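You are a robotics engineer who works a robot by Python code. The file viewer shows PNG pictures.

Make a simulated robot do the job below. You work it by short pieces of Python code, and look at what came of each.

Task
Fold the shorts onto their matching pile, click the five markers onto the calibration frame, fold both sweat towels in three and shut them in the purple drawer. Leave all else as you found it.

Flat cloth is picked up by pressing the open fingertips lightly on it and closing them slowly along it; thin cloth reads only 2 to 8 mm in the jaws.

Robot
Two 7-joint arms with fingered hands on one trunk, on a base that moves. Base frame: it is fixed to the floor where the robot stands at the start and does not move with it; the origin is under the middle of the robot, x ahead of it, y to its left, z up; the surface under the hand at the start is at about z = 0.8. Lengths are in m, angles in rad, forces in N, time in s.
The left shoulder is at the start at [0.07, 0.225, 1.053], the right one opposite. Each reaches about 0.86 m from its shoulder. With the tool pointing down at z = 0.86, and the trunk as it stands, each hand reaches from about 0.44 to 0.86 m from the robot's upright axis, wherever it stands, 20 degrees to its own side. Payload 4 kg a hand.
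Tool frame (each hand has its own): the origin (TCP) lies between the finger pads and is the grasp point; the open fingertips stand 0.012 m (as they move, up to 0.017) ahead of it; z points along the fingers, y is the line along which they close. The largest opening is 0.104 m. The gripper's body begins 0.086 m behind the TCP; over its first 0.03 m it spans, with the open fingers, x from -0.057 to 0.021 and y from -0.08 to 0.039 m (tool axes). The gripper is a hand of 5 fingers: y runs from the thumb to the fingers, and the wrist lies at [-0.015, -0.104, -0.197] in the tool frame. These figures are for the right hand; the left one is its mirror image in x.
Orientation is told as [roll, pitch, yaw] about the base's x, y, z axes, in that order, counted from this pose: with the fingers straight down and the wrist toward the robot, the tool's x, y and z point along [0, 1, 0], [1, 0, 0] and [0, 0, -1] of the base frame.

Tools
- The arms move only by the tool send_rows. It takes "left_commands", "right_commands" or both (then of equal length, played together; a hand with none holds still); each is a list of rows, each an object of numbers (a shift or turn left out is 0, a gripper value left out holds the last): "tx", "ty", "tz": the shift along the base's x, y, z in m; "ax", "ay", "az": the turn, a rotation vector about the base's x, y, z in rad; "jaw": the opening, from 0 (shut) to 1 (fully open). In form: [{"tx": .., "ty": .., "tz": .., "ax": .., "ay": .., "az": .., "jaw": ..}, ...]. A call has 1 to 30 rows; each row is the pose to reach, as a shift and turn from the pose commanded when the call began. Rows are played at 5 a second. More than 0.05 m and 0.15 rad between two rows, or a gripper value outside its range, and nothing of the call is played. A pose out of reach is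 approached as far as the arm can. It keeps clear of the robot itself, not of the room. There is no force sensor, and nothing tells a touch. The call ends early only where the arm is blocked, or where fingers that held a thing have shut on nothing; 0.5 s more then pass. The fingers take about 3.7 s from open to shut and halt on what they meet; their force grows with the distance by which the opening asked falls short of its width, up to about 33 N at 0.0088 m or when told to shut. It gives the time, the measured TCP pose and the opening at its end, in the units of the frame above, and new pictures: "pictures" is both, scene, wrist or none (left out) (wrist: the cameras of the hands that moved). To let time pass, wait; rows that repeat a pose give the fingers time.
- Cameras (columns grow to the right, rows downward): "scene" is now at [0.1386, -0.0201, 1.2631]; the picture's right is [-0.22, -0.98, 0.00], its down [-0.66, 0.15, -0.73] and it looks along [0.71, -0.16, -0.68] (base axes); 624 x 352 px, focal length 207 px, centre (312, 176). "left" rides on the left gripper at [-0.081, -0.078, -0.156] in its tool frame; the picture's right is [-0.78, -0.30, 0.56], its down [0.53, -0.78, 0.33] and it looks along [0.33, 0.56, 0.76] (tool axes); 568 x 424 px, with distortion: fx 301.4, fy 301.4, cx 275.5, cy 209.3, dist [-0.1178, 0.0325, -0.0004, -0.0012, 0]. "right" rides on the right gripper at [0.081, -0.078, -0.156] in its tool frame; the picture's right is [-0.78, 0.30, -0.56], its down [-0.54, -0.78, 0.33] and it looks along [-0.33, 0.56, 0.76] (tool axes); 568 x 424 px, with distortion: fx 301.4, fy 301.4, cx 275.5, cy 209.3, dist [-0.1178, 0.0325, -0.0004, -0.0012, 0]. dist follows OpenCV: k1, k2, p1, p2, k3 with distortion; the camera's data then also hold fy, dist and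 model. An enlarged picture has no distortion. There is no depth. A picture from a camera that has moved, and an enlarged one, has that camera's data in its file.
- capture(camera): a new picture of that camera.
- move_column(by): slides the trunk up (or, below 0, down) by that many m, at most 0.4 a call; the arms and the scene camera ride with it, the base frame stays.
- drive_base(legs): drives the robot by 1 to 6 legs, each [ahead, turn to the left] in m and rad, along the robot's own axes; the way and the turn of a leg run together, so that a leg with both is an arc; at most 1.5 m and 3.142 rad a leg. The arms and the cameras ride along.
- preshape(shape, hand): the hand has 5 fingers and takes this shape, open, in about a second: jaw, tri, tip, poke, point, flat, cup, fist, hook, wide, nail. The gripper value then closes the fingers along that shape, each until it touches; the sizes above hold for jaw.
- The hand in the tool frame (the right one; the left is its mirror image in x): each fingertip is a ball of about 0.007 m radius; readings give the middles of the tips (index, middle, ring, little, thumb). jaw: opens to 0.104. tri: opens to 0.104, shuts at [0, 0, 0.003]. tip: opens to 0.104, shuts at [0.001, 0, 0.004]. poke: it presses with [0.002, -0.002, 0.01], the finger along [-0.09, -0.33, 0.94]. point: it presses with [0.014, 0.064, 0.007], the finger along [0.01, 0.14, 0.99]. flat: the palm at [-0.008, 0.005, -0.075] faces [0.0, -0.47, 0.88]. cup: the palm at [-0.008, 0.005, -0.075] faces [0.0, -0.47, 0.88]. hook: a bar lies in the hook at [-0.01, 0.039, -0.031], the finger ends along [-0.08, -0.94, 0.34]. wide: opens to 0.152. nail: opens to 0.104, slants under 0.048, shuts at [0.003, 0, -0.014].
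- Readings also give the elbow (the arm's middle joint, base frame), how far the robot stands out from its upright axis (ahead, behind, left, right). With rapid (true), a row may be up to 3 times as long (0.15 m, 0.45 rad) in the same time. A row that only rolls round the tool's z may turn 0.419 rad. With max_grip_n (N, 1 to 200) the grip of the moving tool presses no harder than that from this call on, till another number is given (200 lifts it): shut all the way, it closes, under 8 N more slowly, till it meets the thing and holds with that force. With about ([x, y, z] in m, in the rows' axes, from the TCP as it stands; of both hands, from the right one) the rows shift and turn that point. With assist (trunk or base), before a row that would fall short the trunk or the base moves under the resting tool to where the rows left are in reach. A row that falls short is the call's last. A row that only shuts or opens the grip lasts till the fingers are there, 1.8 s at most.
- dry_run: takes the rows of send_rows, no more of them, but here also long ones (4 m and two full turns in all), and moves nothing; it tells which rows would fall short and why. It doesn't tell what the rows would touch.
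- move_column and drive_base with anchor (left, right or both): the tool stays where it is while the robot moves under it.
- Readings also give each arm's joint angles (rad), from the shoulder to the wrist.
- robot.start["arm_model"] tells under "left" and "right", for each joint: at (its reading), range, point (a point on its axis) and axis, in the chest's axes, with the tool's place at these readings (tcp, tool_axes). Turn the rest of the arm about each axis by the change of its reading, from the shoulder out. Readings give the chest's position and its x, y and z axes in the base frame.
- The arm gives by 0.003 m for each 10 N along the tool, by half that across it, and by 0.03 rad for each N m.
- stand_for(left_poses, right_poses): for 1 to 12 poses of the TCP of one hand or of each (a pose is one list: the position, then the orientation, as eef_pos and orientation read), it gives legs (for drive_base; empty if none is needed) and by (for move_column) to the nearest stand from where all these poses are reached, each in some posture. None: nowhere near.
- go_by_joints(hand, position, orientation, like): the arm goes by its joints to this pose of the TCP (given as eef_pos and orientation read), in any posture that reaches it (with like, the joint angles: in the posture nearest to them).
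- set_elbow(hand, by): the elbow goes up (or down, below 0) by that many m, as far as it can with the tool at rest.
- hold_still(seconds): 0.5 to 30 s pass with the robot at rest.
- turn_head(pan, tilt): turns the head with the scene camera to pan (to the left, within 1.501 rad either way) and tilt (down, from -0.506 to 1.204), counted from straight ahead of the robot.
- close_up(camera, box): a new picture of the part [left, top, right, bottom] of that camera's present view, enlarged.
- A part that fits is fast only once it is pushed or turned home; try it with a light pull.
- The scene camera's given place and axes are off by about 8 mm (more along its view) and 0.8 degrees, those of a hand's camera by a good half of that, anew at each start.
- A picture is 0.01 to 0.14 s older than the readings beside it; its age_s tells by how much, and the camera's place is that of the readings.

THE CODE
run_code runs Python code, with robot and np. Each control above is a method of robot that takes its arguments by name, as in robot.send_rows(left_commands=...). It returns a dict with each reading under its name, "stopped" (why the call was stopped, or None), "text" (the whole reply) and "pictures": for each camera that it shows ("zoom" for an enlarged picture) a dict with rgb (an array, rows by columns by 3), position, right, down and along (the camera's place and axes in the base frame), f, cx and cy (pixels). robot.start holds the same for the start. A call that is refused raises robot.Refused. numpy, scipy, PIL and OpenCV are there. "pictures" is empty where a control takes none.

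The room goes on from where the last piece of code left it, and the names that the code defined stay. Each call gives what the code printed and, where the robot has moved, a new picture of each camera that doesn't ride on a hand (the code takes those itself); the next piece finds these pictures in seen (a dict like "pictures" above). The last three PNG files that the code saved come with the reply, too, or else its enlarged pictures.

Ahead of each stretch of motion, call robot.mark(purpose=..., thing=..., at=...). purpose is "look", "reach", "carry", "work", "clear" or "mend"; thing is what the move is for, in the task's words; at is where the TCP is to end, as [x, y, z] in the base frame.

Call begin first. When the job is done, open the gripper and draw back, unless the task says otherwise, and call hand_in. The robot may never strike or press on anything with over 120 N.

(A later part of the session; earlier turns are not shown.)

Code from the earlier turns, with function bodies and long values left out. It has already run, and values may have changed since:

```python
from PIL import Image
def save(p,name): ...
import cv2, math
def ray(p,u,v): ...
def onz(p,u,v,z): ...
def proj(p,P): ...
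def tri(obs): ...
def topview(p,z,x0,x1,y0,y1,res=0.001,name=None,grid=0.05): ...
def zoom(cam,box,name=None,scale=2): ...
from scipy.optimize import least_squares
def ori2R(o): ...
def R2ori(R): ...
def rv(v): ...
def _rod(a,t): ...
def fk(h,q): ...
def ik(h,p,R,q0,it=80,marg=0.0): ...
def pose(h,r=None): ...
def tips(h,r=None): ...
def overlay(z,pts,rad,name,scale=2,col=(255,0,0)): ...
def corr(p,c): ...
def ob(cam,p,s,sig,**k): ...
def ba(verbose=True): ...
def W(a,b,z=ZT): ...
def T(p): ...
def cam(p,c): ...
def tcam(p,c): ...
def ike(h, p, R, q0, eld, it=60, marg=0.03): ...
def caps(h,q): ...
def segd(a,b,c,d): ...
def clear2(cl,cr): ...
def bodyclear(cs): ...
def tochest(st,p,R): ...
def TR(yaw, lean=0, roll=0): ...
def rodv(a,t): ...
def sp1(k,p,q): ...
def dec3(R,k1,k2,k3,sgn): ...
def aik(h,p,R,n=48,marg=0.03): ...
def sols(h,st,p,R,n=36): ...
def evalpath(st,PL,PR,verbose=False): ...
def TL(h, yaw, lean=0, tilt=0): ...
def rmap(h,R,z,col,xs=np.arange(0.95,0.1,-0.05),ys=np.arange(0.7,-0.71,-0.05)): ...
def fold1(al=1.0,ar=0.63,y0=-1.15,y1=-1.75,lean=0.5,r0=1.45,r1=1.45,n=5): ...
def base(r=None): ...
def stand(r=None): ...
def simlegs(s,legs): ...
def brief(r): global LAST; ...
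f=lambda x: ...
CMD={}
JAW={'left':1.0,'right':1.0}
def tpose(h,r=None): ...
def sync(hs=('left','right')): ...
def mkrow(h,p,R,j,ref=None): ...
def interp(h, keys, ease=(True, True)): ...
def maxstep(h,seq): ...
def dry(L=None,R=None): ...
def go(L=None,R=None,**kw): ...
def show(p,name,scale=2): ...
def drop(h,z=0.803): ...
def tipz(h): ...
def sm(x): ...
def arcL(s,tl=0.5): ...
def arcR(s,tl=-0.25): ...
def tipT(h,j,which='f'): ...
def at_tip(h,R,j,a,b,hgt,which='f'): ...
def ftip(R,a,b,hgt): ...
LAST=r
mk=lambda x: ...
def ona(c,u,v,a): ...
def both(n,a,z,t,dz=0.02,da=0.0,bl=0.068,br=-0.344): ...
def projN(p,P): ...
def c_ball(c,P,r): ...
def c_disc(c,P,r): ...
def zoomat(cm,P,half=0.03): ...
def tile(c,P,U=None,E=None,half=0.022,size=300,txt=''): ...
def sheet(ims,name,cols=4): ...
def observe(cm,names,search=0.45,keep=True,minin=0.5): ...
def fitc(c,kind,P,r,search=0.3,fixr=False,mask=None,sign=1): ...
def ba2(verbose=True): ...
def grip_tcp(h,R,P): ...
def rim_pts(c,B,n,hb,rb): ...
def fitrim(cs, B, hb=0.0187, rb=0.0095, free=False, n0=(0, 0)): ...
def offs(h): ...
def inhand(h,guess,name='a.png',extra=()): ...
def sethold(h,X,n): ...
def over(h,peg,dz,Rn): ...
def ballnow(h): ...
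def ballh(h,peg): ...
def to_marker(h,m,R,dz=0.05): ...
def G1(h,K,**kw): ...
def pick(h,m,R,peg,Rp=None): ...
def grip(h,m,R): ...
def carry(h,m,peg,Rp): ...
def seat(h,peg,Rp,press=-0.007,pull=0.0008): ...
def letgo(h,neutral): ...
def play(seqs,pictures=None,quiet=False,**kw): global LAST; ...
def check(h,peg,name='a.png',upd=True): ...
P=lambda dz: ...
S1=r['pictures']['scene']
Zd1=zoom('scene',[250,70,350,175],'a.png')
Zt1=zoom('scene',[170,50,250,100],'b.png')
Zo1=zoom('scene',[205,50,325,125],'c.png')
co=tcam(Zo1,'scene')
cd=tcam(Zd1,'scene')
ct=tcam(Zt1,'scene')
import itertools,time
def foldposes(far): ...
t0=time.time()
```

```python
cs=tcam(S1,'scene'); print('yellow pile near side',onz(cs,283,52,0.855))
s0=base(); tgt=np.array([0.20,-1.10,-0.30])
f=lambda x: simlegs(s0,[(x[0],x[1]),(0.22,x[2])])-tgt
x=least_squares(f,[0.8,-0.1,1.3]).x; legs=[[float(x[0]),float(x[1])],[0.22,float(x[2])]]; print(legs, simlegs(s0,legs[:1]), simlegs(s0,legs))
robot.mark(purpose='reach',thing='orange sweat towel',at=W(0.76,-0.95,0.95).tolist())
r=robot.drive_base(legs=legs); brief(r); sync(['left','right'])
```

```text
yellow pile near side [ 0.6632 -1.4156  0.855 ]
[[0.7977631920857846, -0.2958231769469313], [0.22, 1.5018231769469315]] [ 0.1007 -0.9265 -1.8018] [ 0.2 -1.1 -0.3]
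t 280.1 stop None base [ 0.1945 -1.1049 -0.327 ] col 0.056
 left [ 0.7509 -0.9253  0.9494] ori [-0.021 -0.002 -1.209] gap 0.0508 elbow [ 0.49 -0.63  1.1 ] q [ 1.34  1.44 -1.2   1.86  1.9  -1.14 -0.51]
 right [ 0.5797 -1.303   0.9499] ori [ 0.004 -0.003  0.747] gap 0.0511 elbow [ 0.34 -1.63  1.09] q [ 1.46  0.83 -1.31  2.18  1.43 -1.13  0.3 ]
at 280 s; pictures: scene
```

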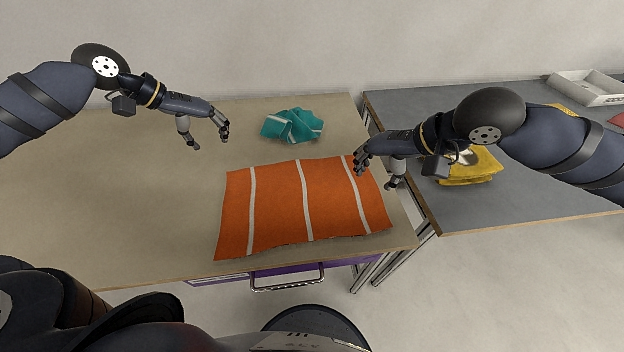

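```python
Zo2=zoom('scene',[200,140,420,270]); co2=tcam(Zo2,'scene')
topview(co2,0.804,0.44,0.86,-1.44,-0.86,0.0005,'a.png')
Zt2=zoom('scene',[245,95,340,150],'b.png'); ct2=tcam(Zt2,'scene')
Zd2=zoom('scene',[175,230,405,310],'c.png'); cd2=tcam(Zd2,'scene')
```

```text
at 280 s; pictures: a.png, b.png, c.png
```

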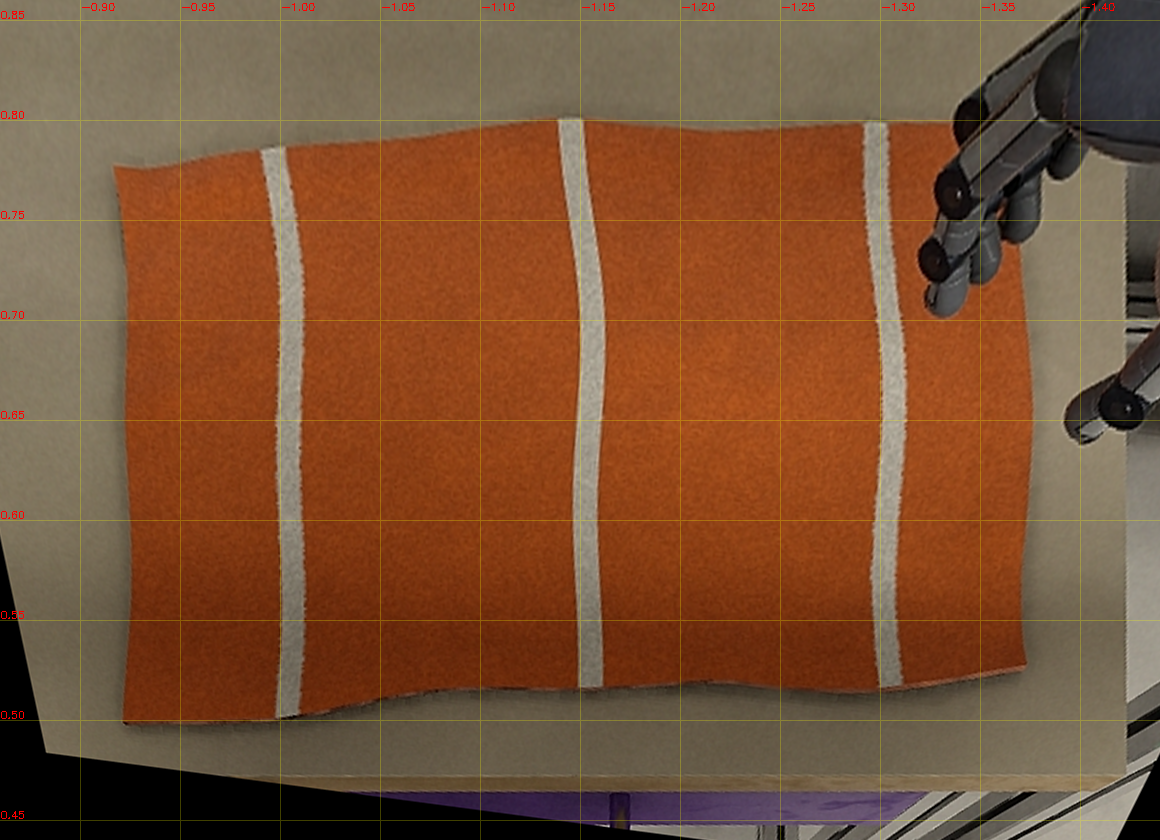

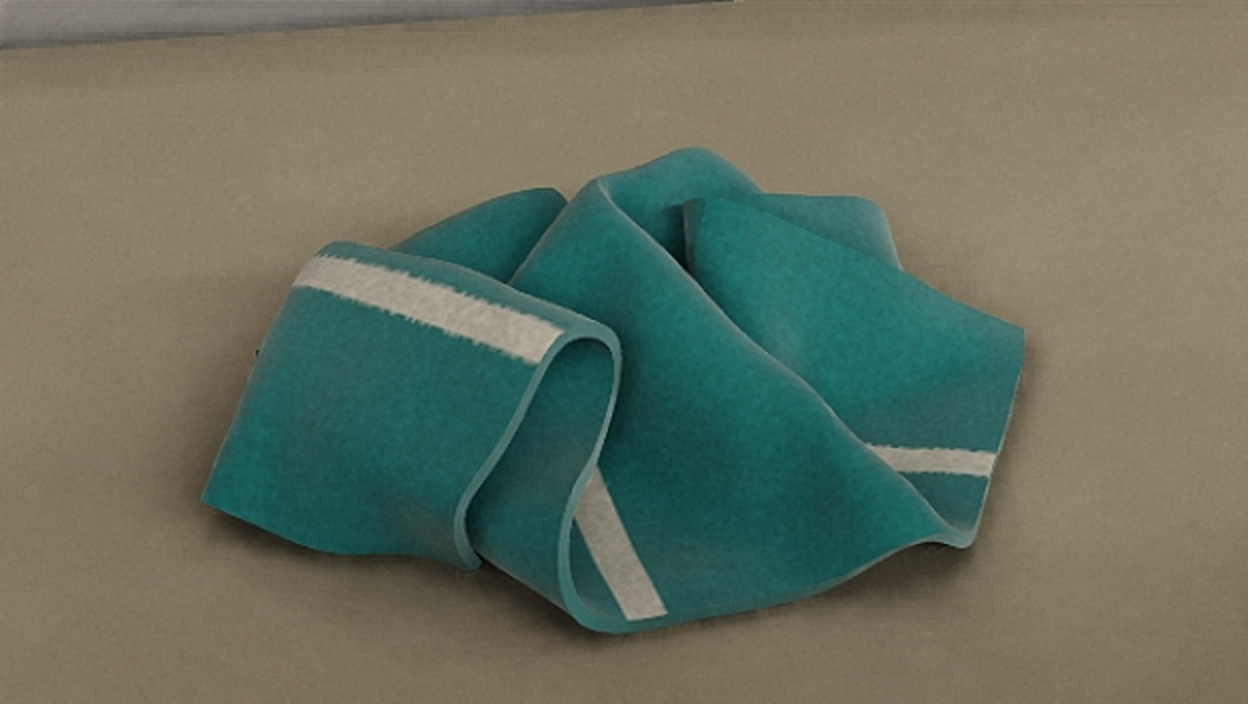

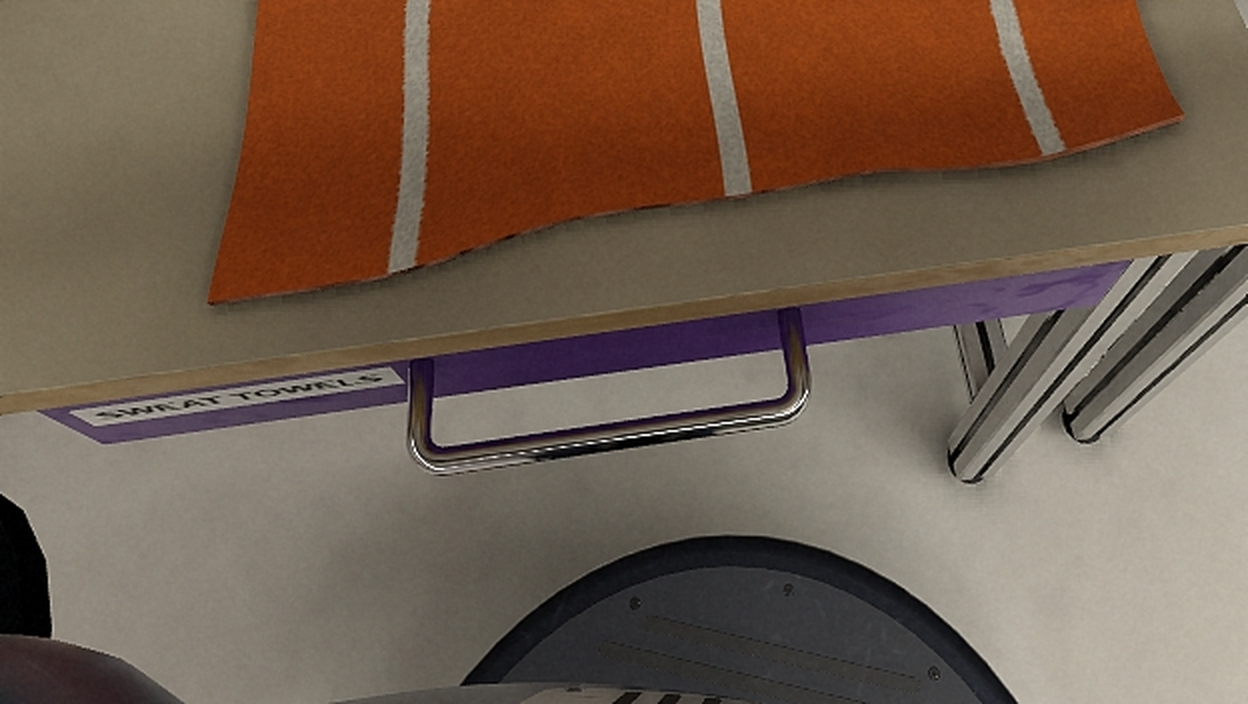

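```python
RL=TL('left',-np.pi/2,tilt=0.07); RR=TL('right',np.pi/2,tilt=-0.045)
J0=0.5
pL=at_tip('left',RL,J0,0.749,-0.920+0.006,0.0,'t'); pR=at_tip('right',RR,J0,0.524,-0.9235+0.006,0.0,'f')
print(pL,pR, pL+RL@tipT('left',J0,'f'), pR+RR@tipT('right',J0,'t'))
robot.mark(purpose='reach',thing='orange sweat towel',at=W(*pL).tolist())
go(L=[(10,pL+[0,0,0.035],RL,J0),(4,pL+[0,0,0.002],None,None)],R=[(10,pR+[0,-0.005,0.04],RR,J0),(4,pR+[0,0,0.002],None,None)],max_grip_n=200,pictures='wrist')
print(tipz('left'),tipz('right'))
show(LAST['pictures']['left'],'a.png'); show(LAST['pictures']['right'],'b.png')
zoom('scene',[180,140,320,280],'c.png');
```

```text
[ 0.749  -0.9472  0.8123] [ 0.521  -0.9508  0.8125] [ 0.752  -0.9809  0.8107] [ 0.521  -0.9844  0.811 ]
t 283.5 stop None base [ 0.1945 -1.1049 -0.327 ] col 0.056
 left [ 0.7491 -0.9469  0.8145] ori [ 0.    -0.068 -1.572] gap 0.0508 elbow [ 0.52 -0.65  1.06] q [ 1.06  1.31 -1.28  1.69  2.06 -0.98 -1.13]
 right [ 0.521  -0.9507  0.815 ] ori [0.002 0.047 1.573] gap 0.0511 elbow [ 0.5  -1.35  1.01] q [ 1.26 -0.21 -1.62  1.63  1.31 -1.01 -0.06]
left joints allow a turn about the tool's z of: [2.443, -3.316] right joints allow a turn about the tool's z of: [1.047, -0.524]
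   left err [0.1 0.3 0.2] mm [ 0.002 -0.    -0.001] gap 0.0508
   right err [0.  0.1 0.5] mm [-0.002  0.002  0.002] gap 0.0511
[ 5.3  5.2  9.2 22.3  1.4] [ 2.7  2.2  7.1 18.7  6.6]
at 284 s; pictures: scene, a.png, b.png, c.png
```

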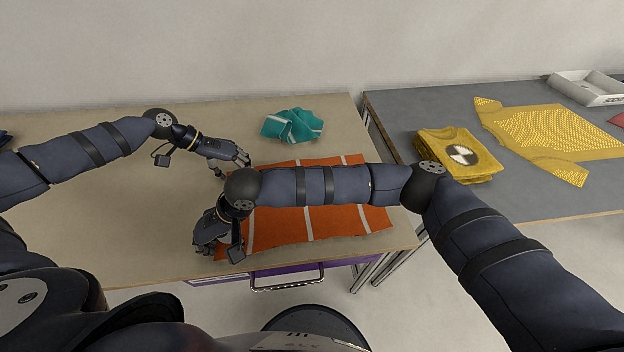

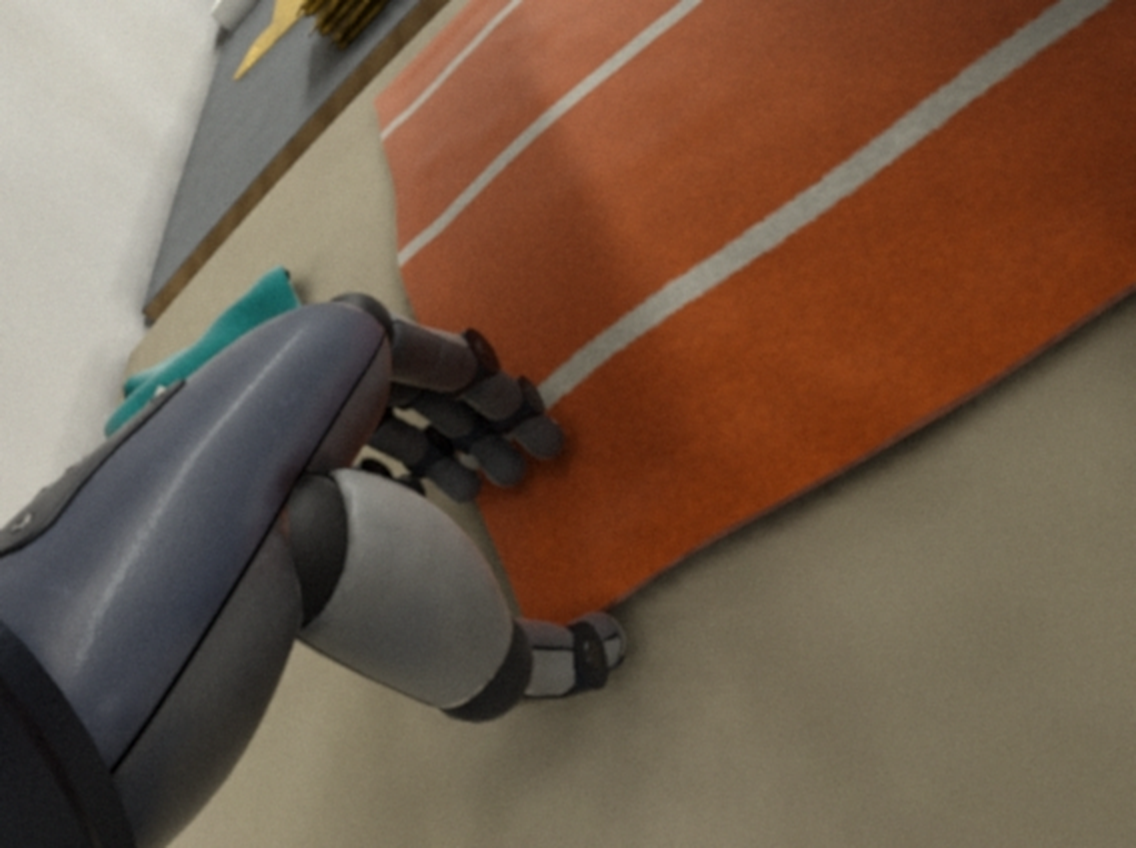

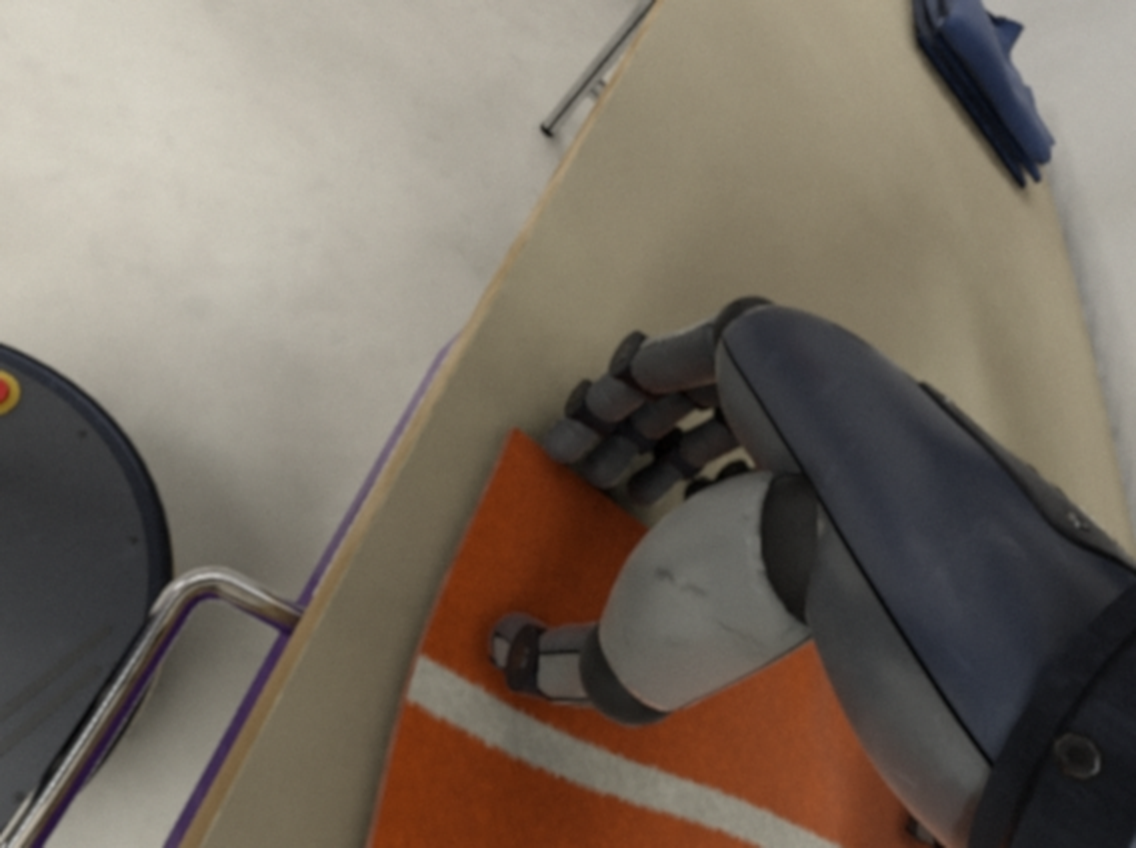

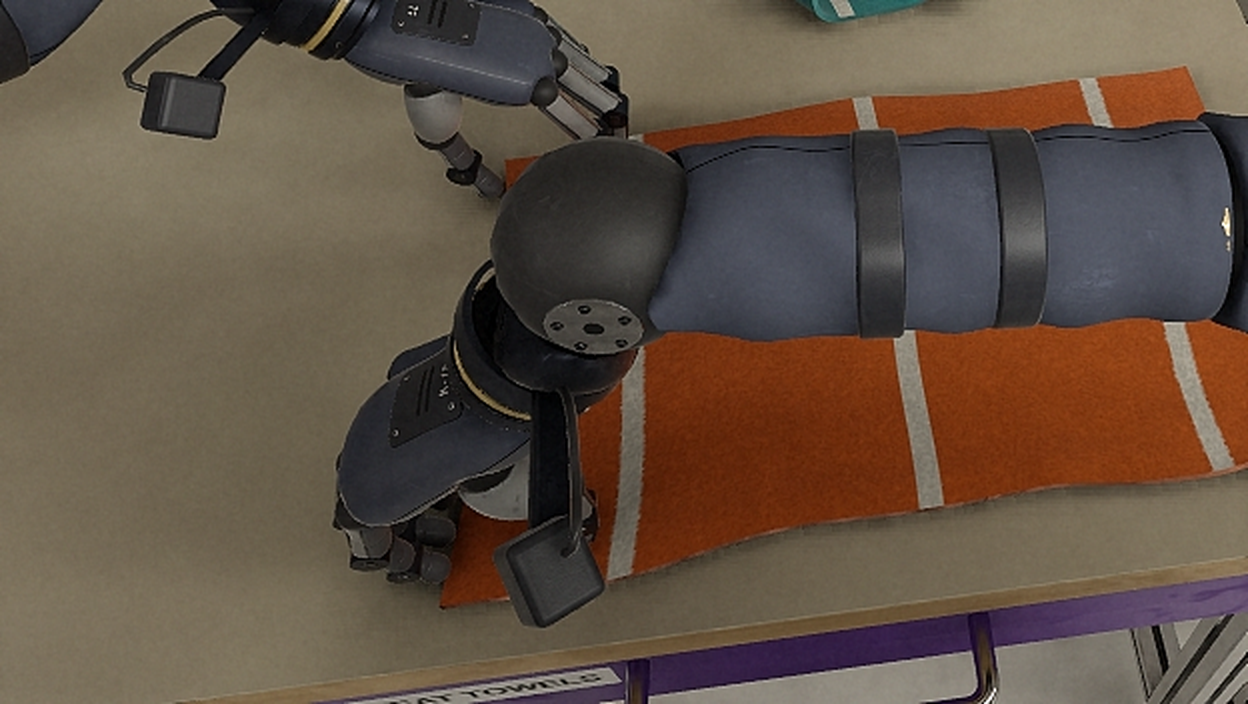

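```python
cL=CMD['left'][0].copy(); cR=CMD['right'][0].copy()
go(L=[(2,cL-[0,0,0.0030],None,None)],R=[(2,cR-[0,0,0.0040],None,None)],quiet=True)
print(tipz('left'),tipz('right'))
```

```text
left err [0.2 0.3 2.9] mm [ 0.005 -0.003  0.001] gap 0.0511
   right err [-0.1  0.8  2.6] mm [0.003 0.    0.002] gap 0.0518
[ 4.9  4.9  8.9 22.1  1.2] [ 0.9  0.5  5.4 17.   3.9]
at 284 s; pictures: scene
```

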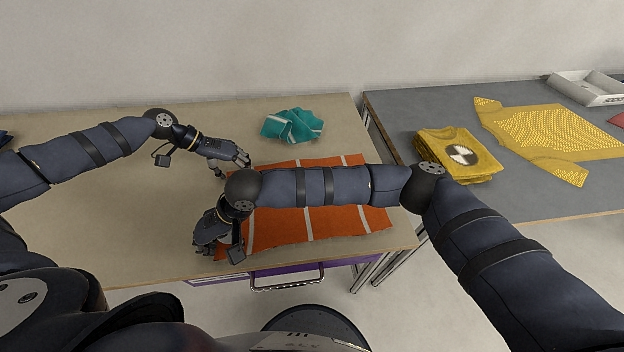

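```python
def closing(h,shift,n=12,dz=0.0007,j1=0.0):
    p,R=CMD[h]; j=JAW[h]; out=[]
    for i in range(1,n+1):
        f=i/n; out.append((p+np.array(shift)*min(1,f*1.15)+[0,0,dz*min(1,3*f)],R,j+(j1-j)*f))
    return out+[out[-1]]*2
play({'left':closing('left',[0,-0.021,0.0014]),'right':closing('right',[0,-0.021,-0.0006])},quiet=True)
print(tipz('left'),tipz('right'))
def handzoom(h,name=None,half=0.06):
    z=zoomat(h,tpose(h)[0]+[0,0,0.005],half); 
    if name: show(z,name)
    return z
def two(name='a.png',half=0.06):
    ims=[cv2.resize(handzoom(h,None,half)['rgb'],(710,530),interpolation=cv2.INTER_CUBIC) for h in('left','right')]
    Image.fromarray(np.hstack(ims)).save(name)
two()
```

```text
left err [-0.8 -0.3  2.3] mm [-0.002 -0.002 -0.001] gap 0.0068
   right err [-0.7  0.1  0.8] mm [ 0.    -0.     0.002] gap 0.0058
[ 5.2  6.5  8.3 21.7  8.5] [ 1.7  1.2  3.6 16.4  5.6]
at 288 s; pictures: scene, a.png
```

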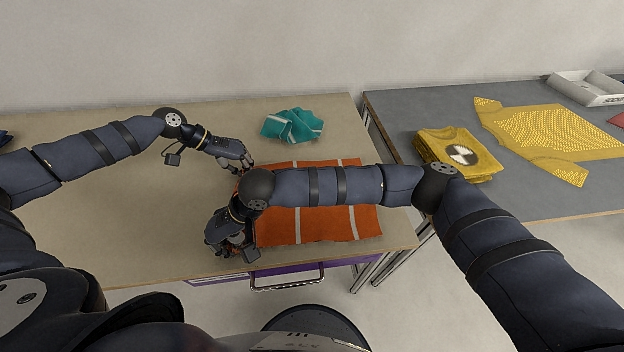

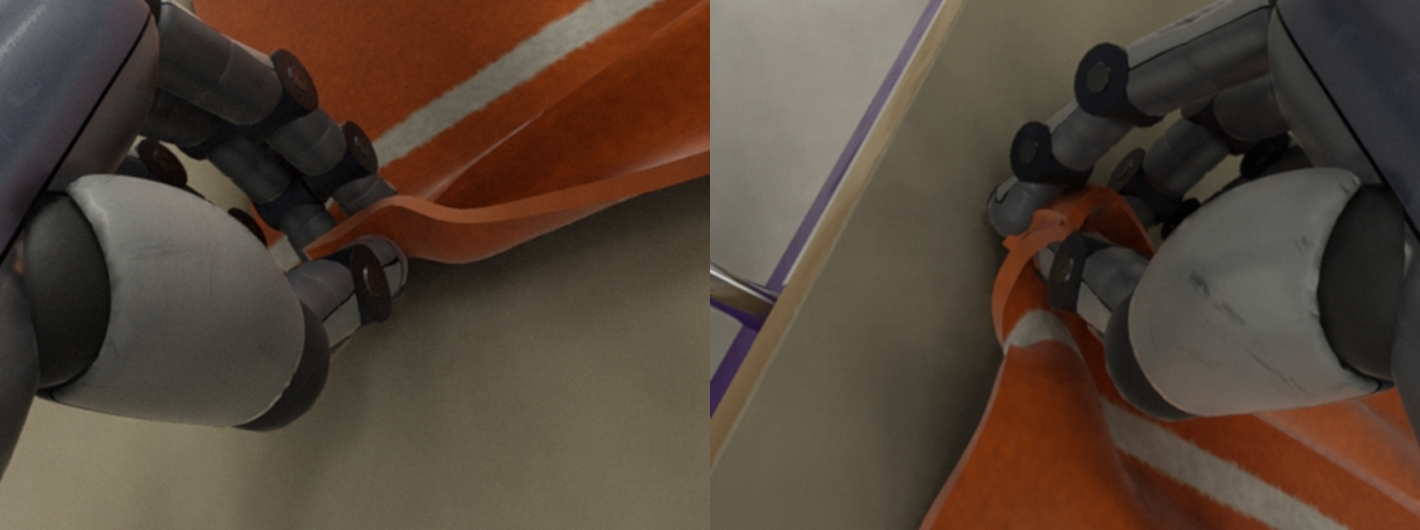

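```python
def top(name='a.png',box=(190,130,420,280),rng=(0.44,0.86,-1.44,-0.86),z=0.804,res=0.0005):
    c=tcam(zoom('scene',list(box)),'scene'); topview(c,z,*rng,res,name); return c
c=top()
r=robot.capture(camera='left'); show(r['pictures']['left'],'b.png')
r=robot.capture(camera='right'); show(r['pictures']['right'],'c.png')
print(tpose('left')[0],tpose('right')[0]); print(tips('left'),tips('right'))
```

```text
[ 0.7482 -0.9685  0.8157] [ 0.5203 -0.9717  0.8114]
[[ 0.5071 -1.1218  0.8122]
 [ 0.5241 -1.1227  0.8135]
 [ 0.5423 -1.1225  0.8153]
 [ 0.5558 -1.1273  0.8287]
 [ 0.5152 -1.1076  0.8155]] [[ 0.2813 -1.0537  0.8087]
 [ 0.3071 -1.0523  0.8082]
 [ 0.3226 -1.0613  0.8106]
 [ 0.3373 -1.0628  0.8234]
 [ 0.2943 -1.061   0.8126]]
at 288 s; pictures: a.png, b.png, c.png
```

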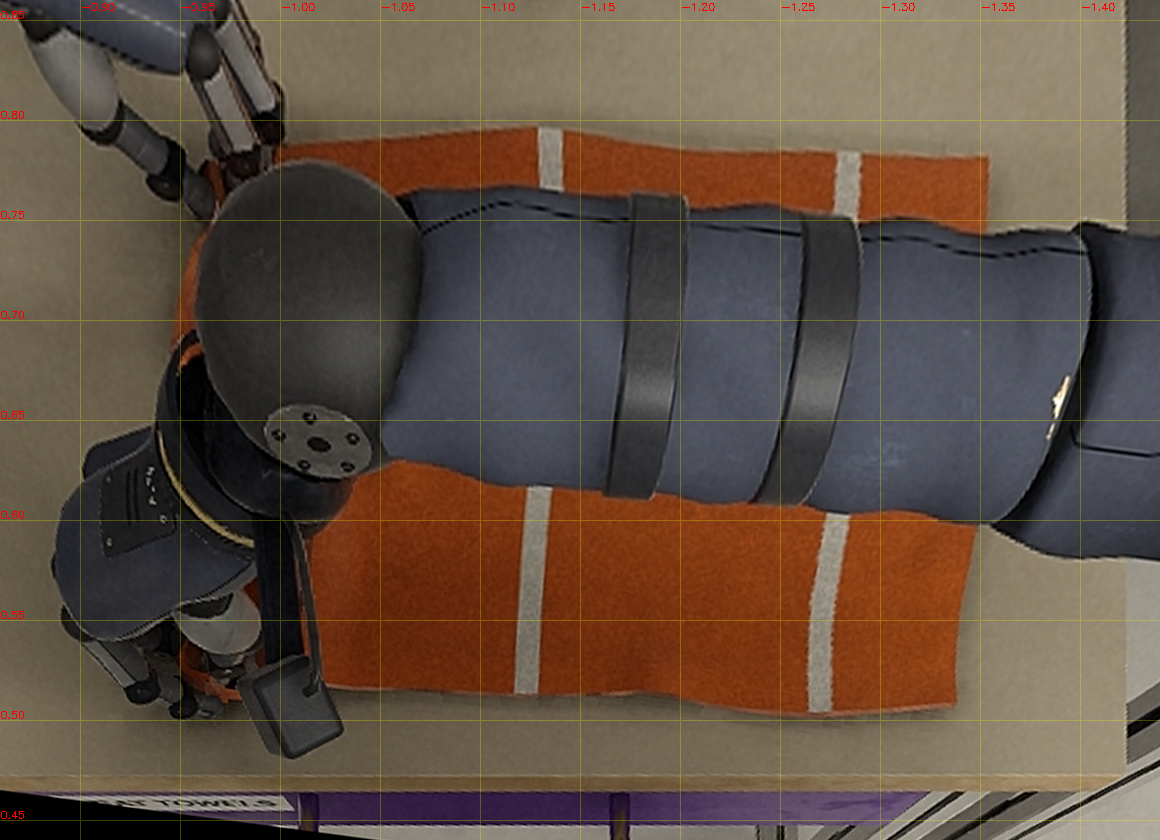

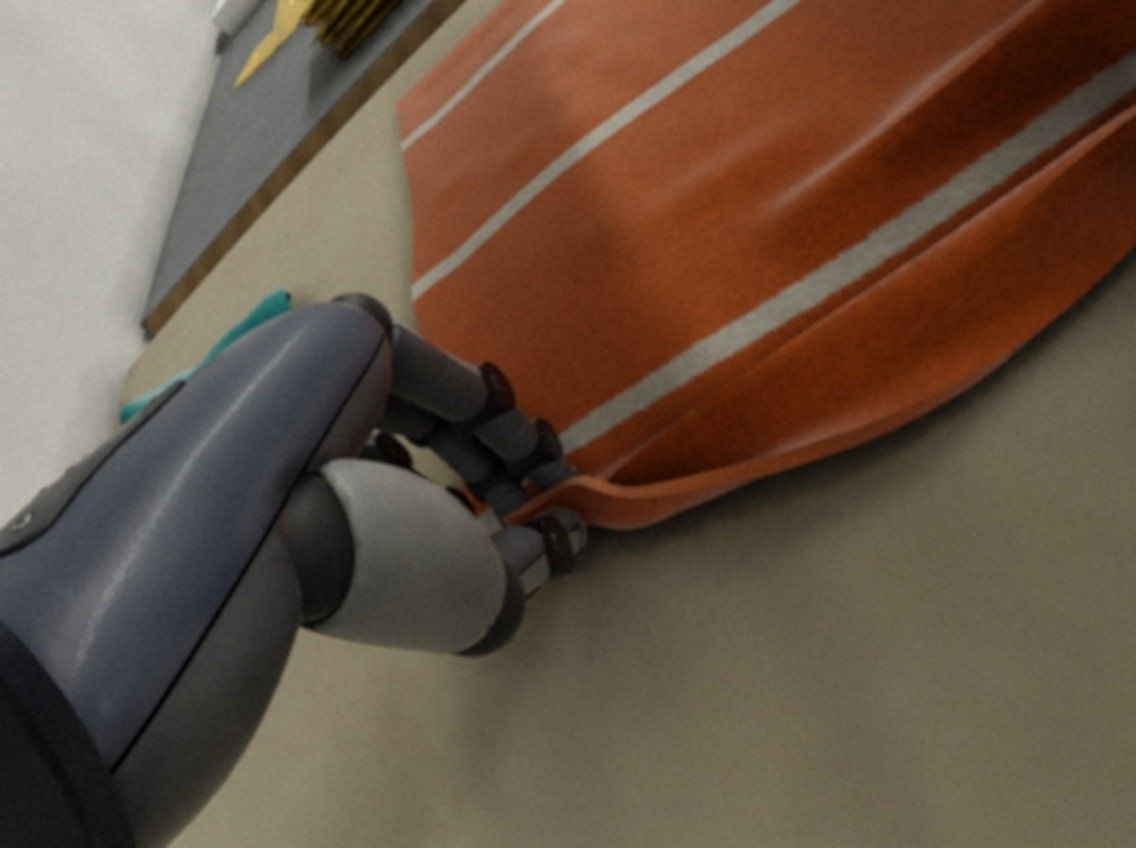

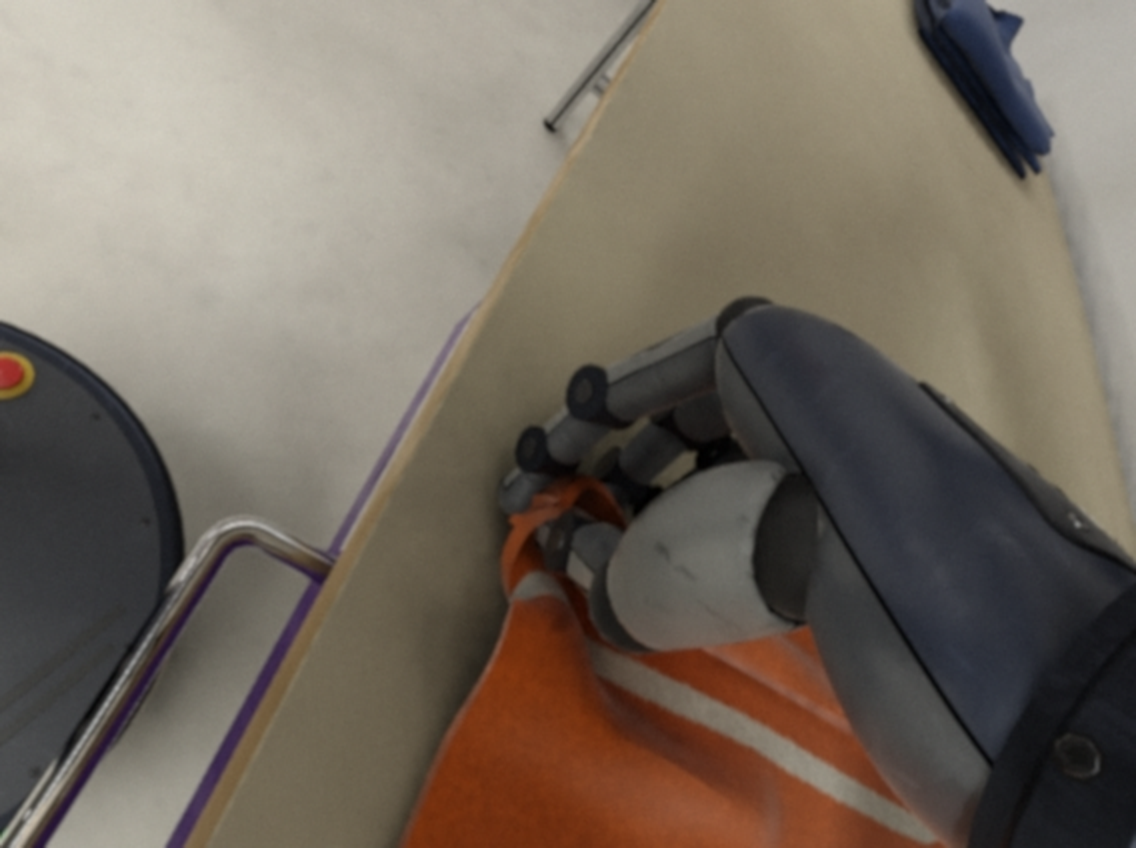

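```python
def arc(h,p1,peak,t0,t1,yaw0,yaw1,n=14,lean=0):
    p0=CMD[h][0]; out=[]
    for i in range(1,n+1):
        u=i/n; f=u*u*(3-2*u)*0.5+0.5*u; th=np.pi*f
        s=0.65*(1-np.cos(th))/2+0.35*f
        p=p0+(np.array(p1)-p0)*s+[0,0,peak*np.sin(th)]
        out.append((p,TL(h,yaw0+(yaw1-yaw0)*f,lean=lean,tilt=t0+(t1-t0)*f),None))
    return out
eL=np.array([0.762,-1.150,0.828]); eR=np.array([0.532,-1.120,0.828])
robot.mark(purpose='work',thing='orange sweat towel',at=W(*eL).tolist())
play({'left':arc('left',eL,0.072,0.07,-0.4,-np.pi/2,-np.pi/2-0.04,16),'right':arc('right',eR,0.060,-0.045,0.45,np.pi/2,np.pi/2-0.04,16)},pictures='wrist')
print(tipz('left'),tipz('right'))
def wr(name='b.png'):
    ims=[cv2.resize(robot.capture(camera=h)['pictures'][h]['rgb'],(795,594),interpolation=cv2.INTER_CUBIC) for h in('left','right')]
    Image.fromarray(np.hstack(ims)).save(name)
c=top(); wr()
```

```text
t 291.7 stop None base [ 0.1945 -1.1049 -0.327 ] col 0.056
 left [ 0.7611 -1.1499  0.8288] ori [-0.003  0.401 -1.611] gap 0.0029 elbow [ 0.65 -0.85  1.06] q [ 1.4   0.59 -1.49  1.48  1.53 -1.32 -0.41]
 right [ 0.5325 -1.1198  0.8288] ori [-0.003 -0.452  1.531] gap 0.0040 elbow [ 0.37 -1.56  0.94] q [ 0.95  0.52 -1.36  1.98  1.7  -0.74 -0.76]
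left joints allow a turn about the tool's z of: [1.396, -3.316] right joints allow a turn about the tool's z of: [2.094, -2.967]
   left err [-0.9  0.1  0.8] mm [0.001 0.003 0.001] gap 0.0029
   right err [0.5 0.2 0.8] mm [ 0.002 -0.003 -0.001] gap 0.004
[12.1 15.2 20.  30.9 22.1] [23.1 23.8 24.7 36.  25. ]
at 292 s; pictures: scene, a.png, b.png
```

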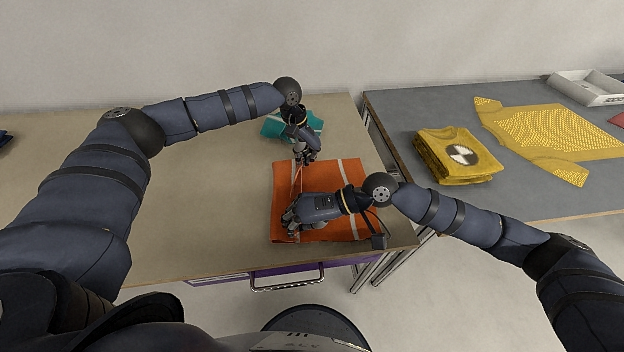

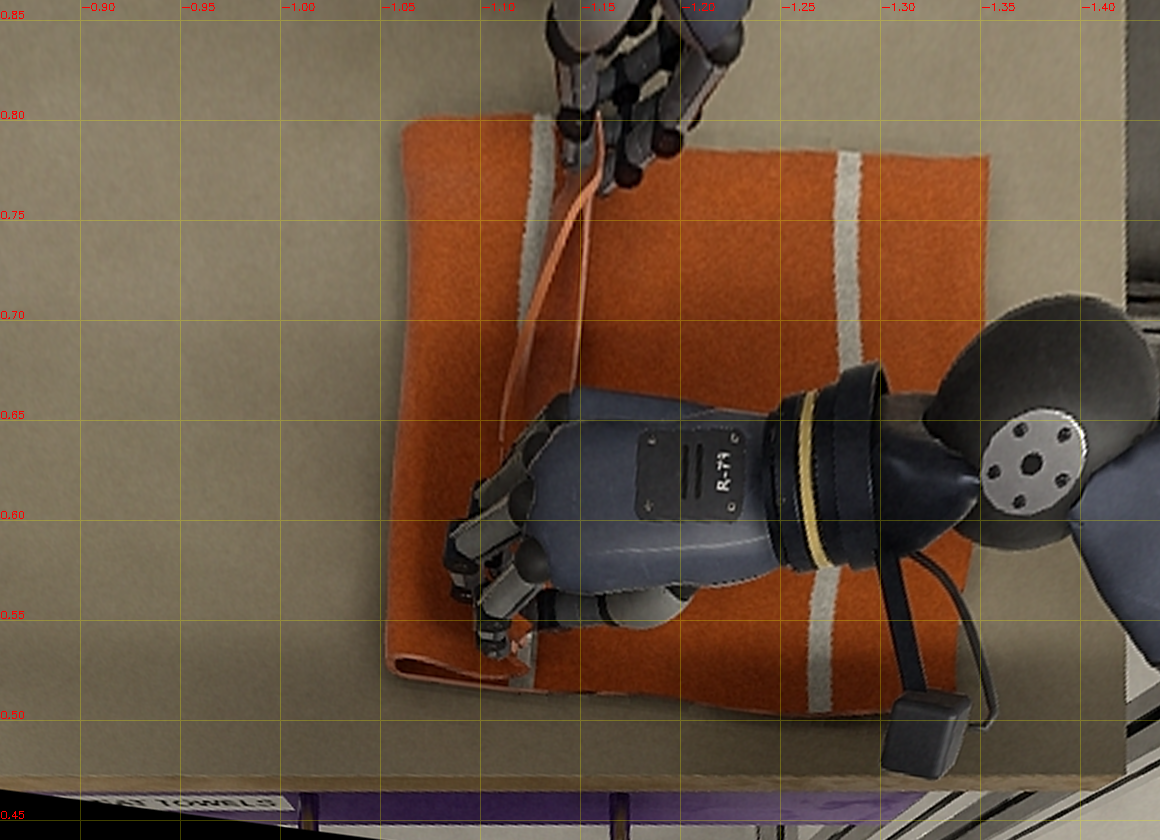

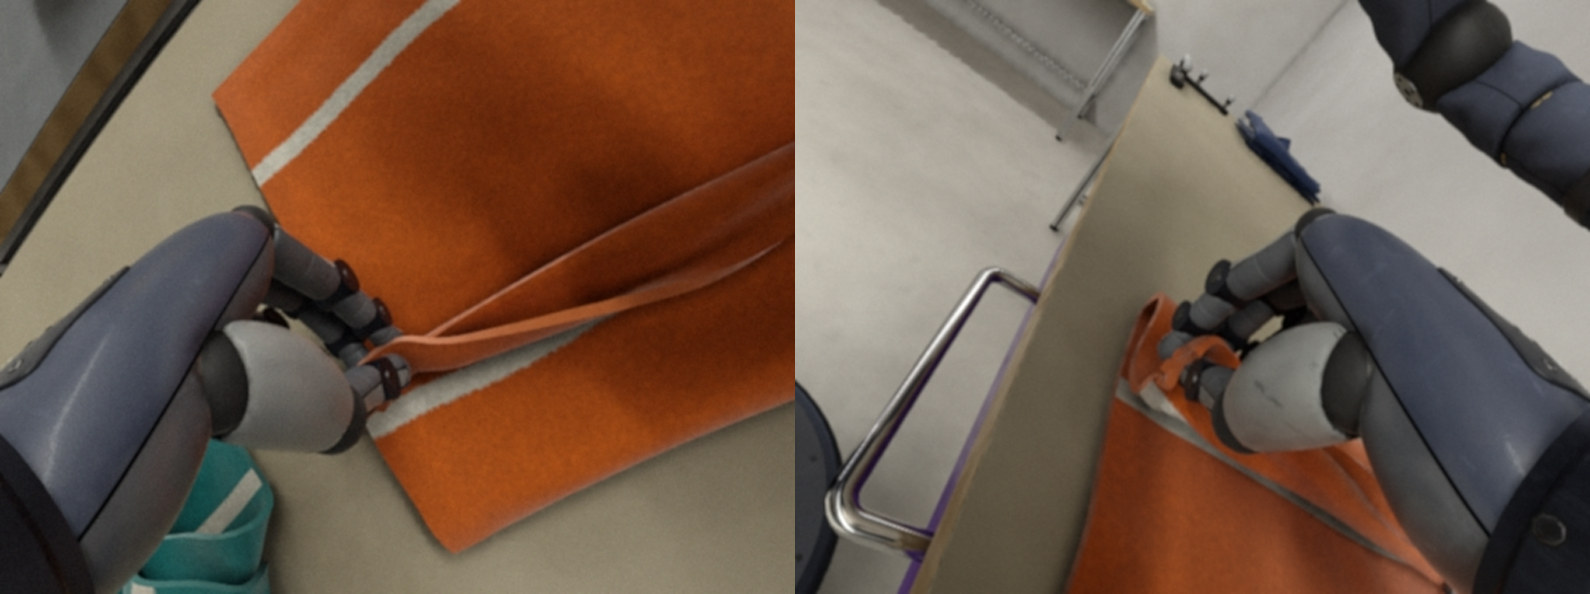

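```python
RLa=TL('left',-np.pi/2-0.04,tilt=0.0); RRa=TL('right',np.pi/2-0.04,tilt=0.0)
qL=at_tip('left',RLa,0.65,0.762,-1.132,0.016,'t'); qR=at_tip('right',RRa,0.65,0.535,-1.094,0.017,'f')
print(qL,qR)
robot.mark(purpose='clear',thing='orange sweat towel',at=W(*qL).tolist())
go(L=[(3,eL+[0,0.002,0.003],None,0.17),(8,qL,RLa,0.65),(1,None,None,None)],R=[(3,eR+[0,0.002,0.0],None,0.17),(8,qR,RRa,0.65),(1,None,None,None)],quiet=True)
print(tipz('left'),tipz('right'))
c=top(); wr()
```

```text
[ 0.7603 -1.1733  0.826 ] [ 0.5304 -1.1351  0.828 ]
   left err [ 0.5  0.6 -0.4] mm [ 0.002 -0.    -0.001] gap 0.0659
   right err [-0.1  0.3 -0. ] mm [ 0.005  0.002 -0.002] gap 0.0698
[15.  14.4 17.8 31.9 16. ] [16.2 16.8 21.6 32.  17.4]
at 295 s; pictures: scene, a.png, b.png
```

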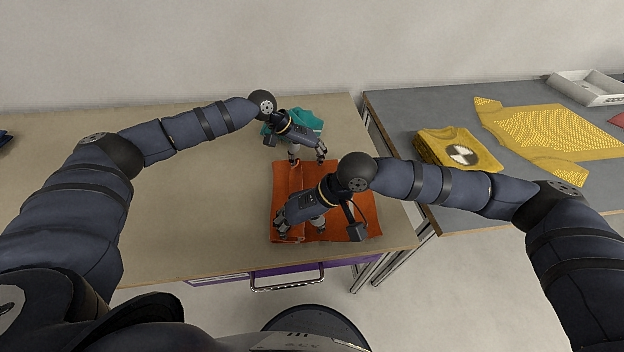

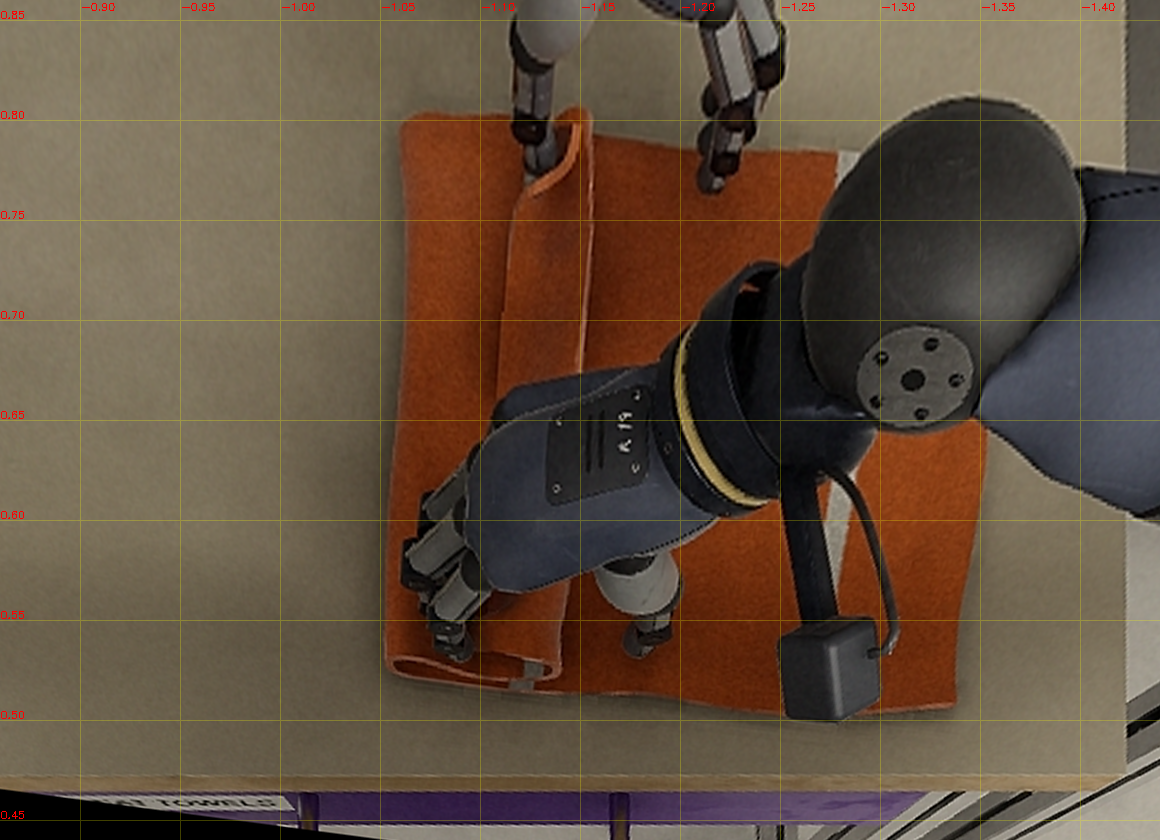

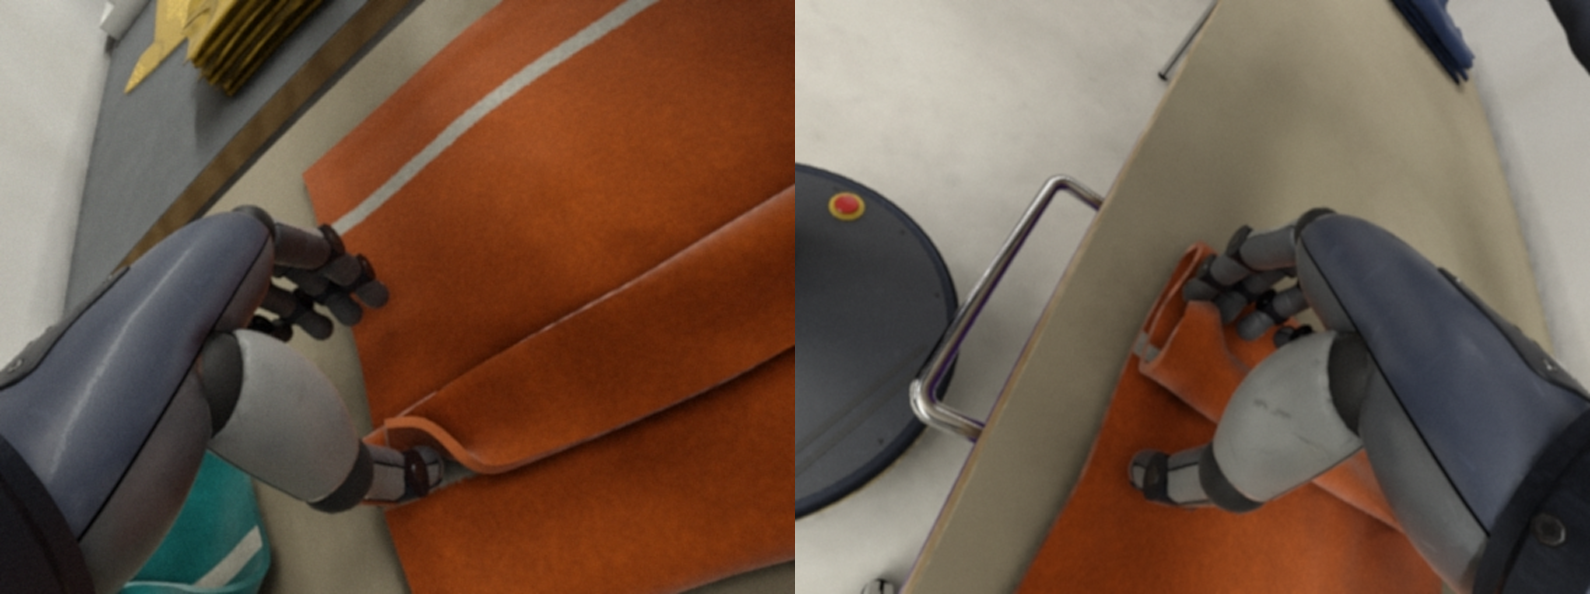

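```python
zr=zoomat('right',np.array([0.53,-1.11,0.815]),0.05); show(zr,'a.png')
zs=zoomat('scene',np.array([0.53,-1.11,0.815]),0.05); show(zs,'b.png')
zl=zoomat('left',np.array([0.74,-1.14,0.82]),0.06); show(zl,'c.png')
```

```text
at 295 s; pictures: a.png, b.png, c.png
```

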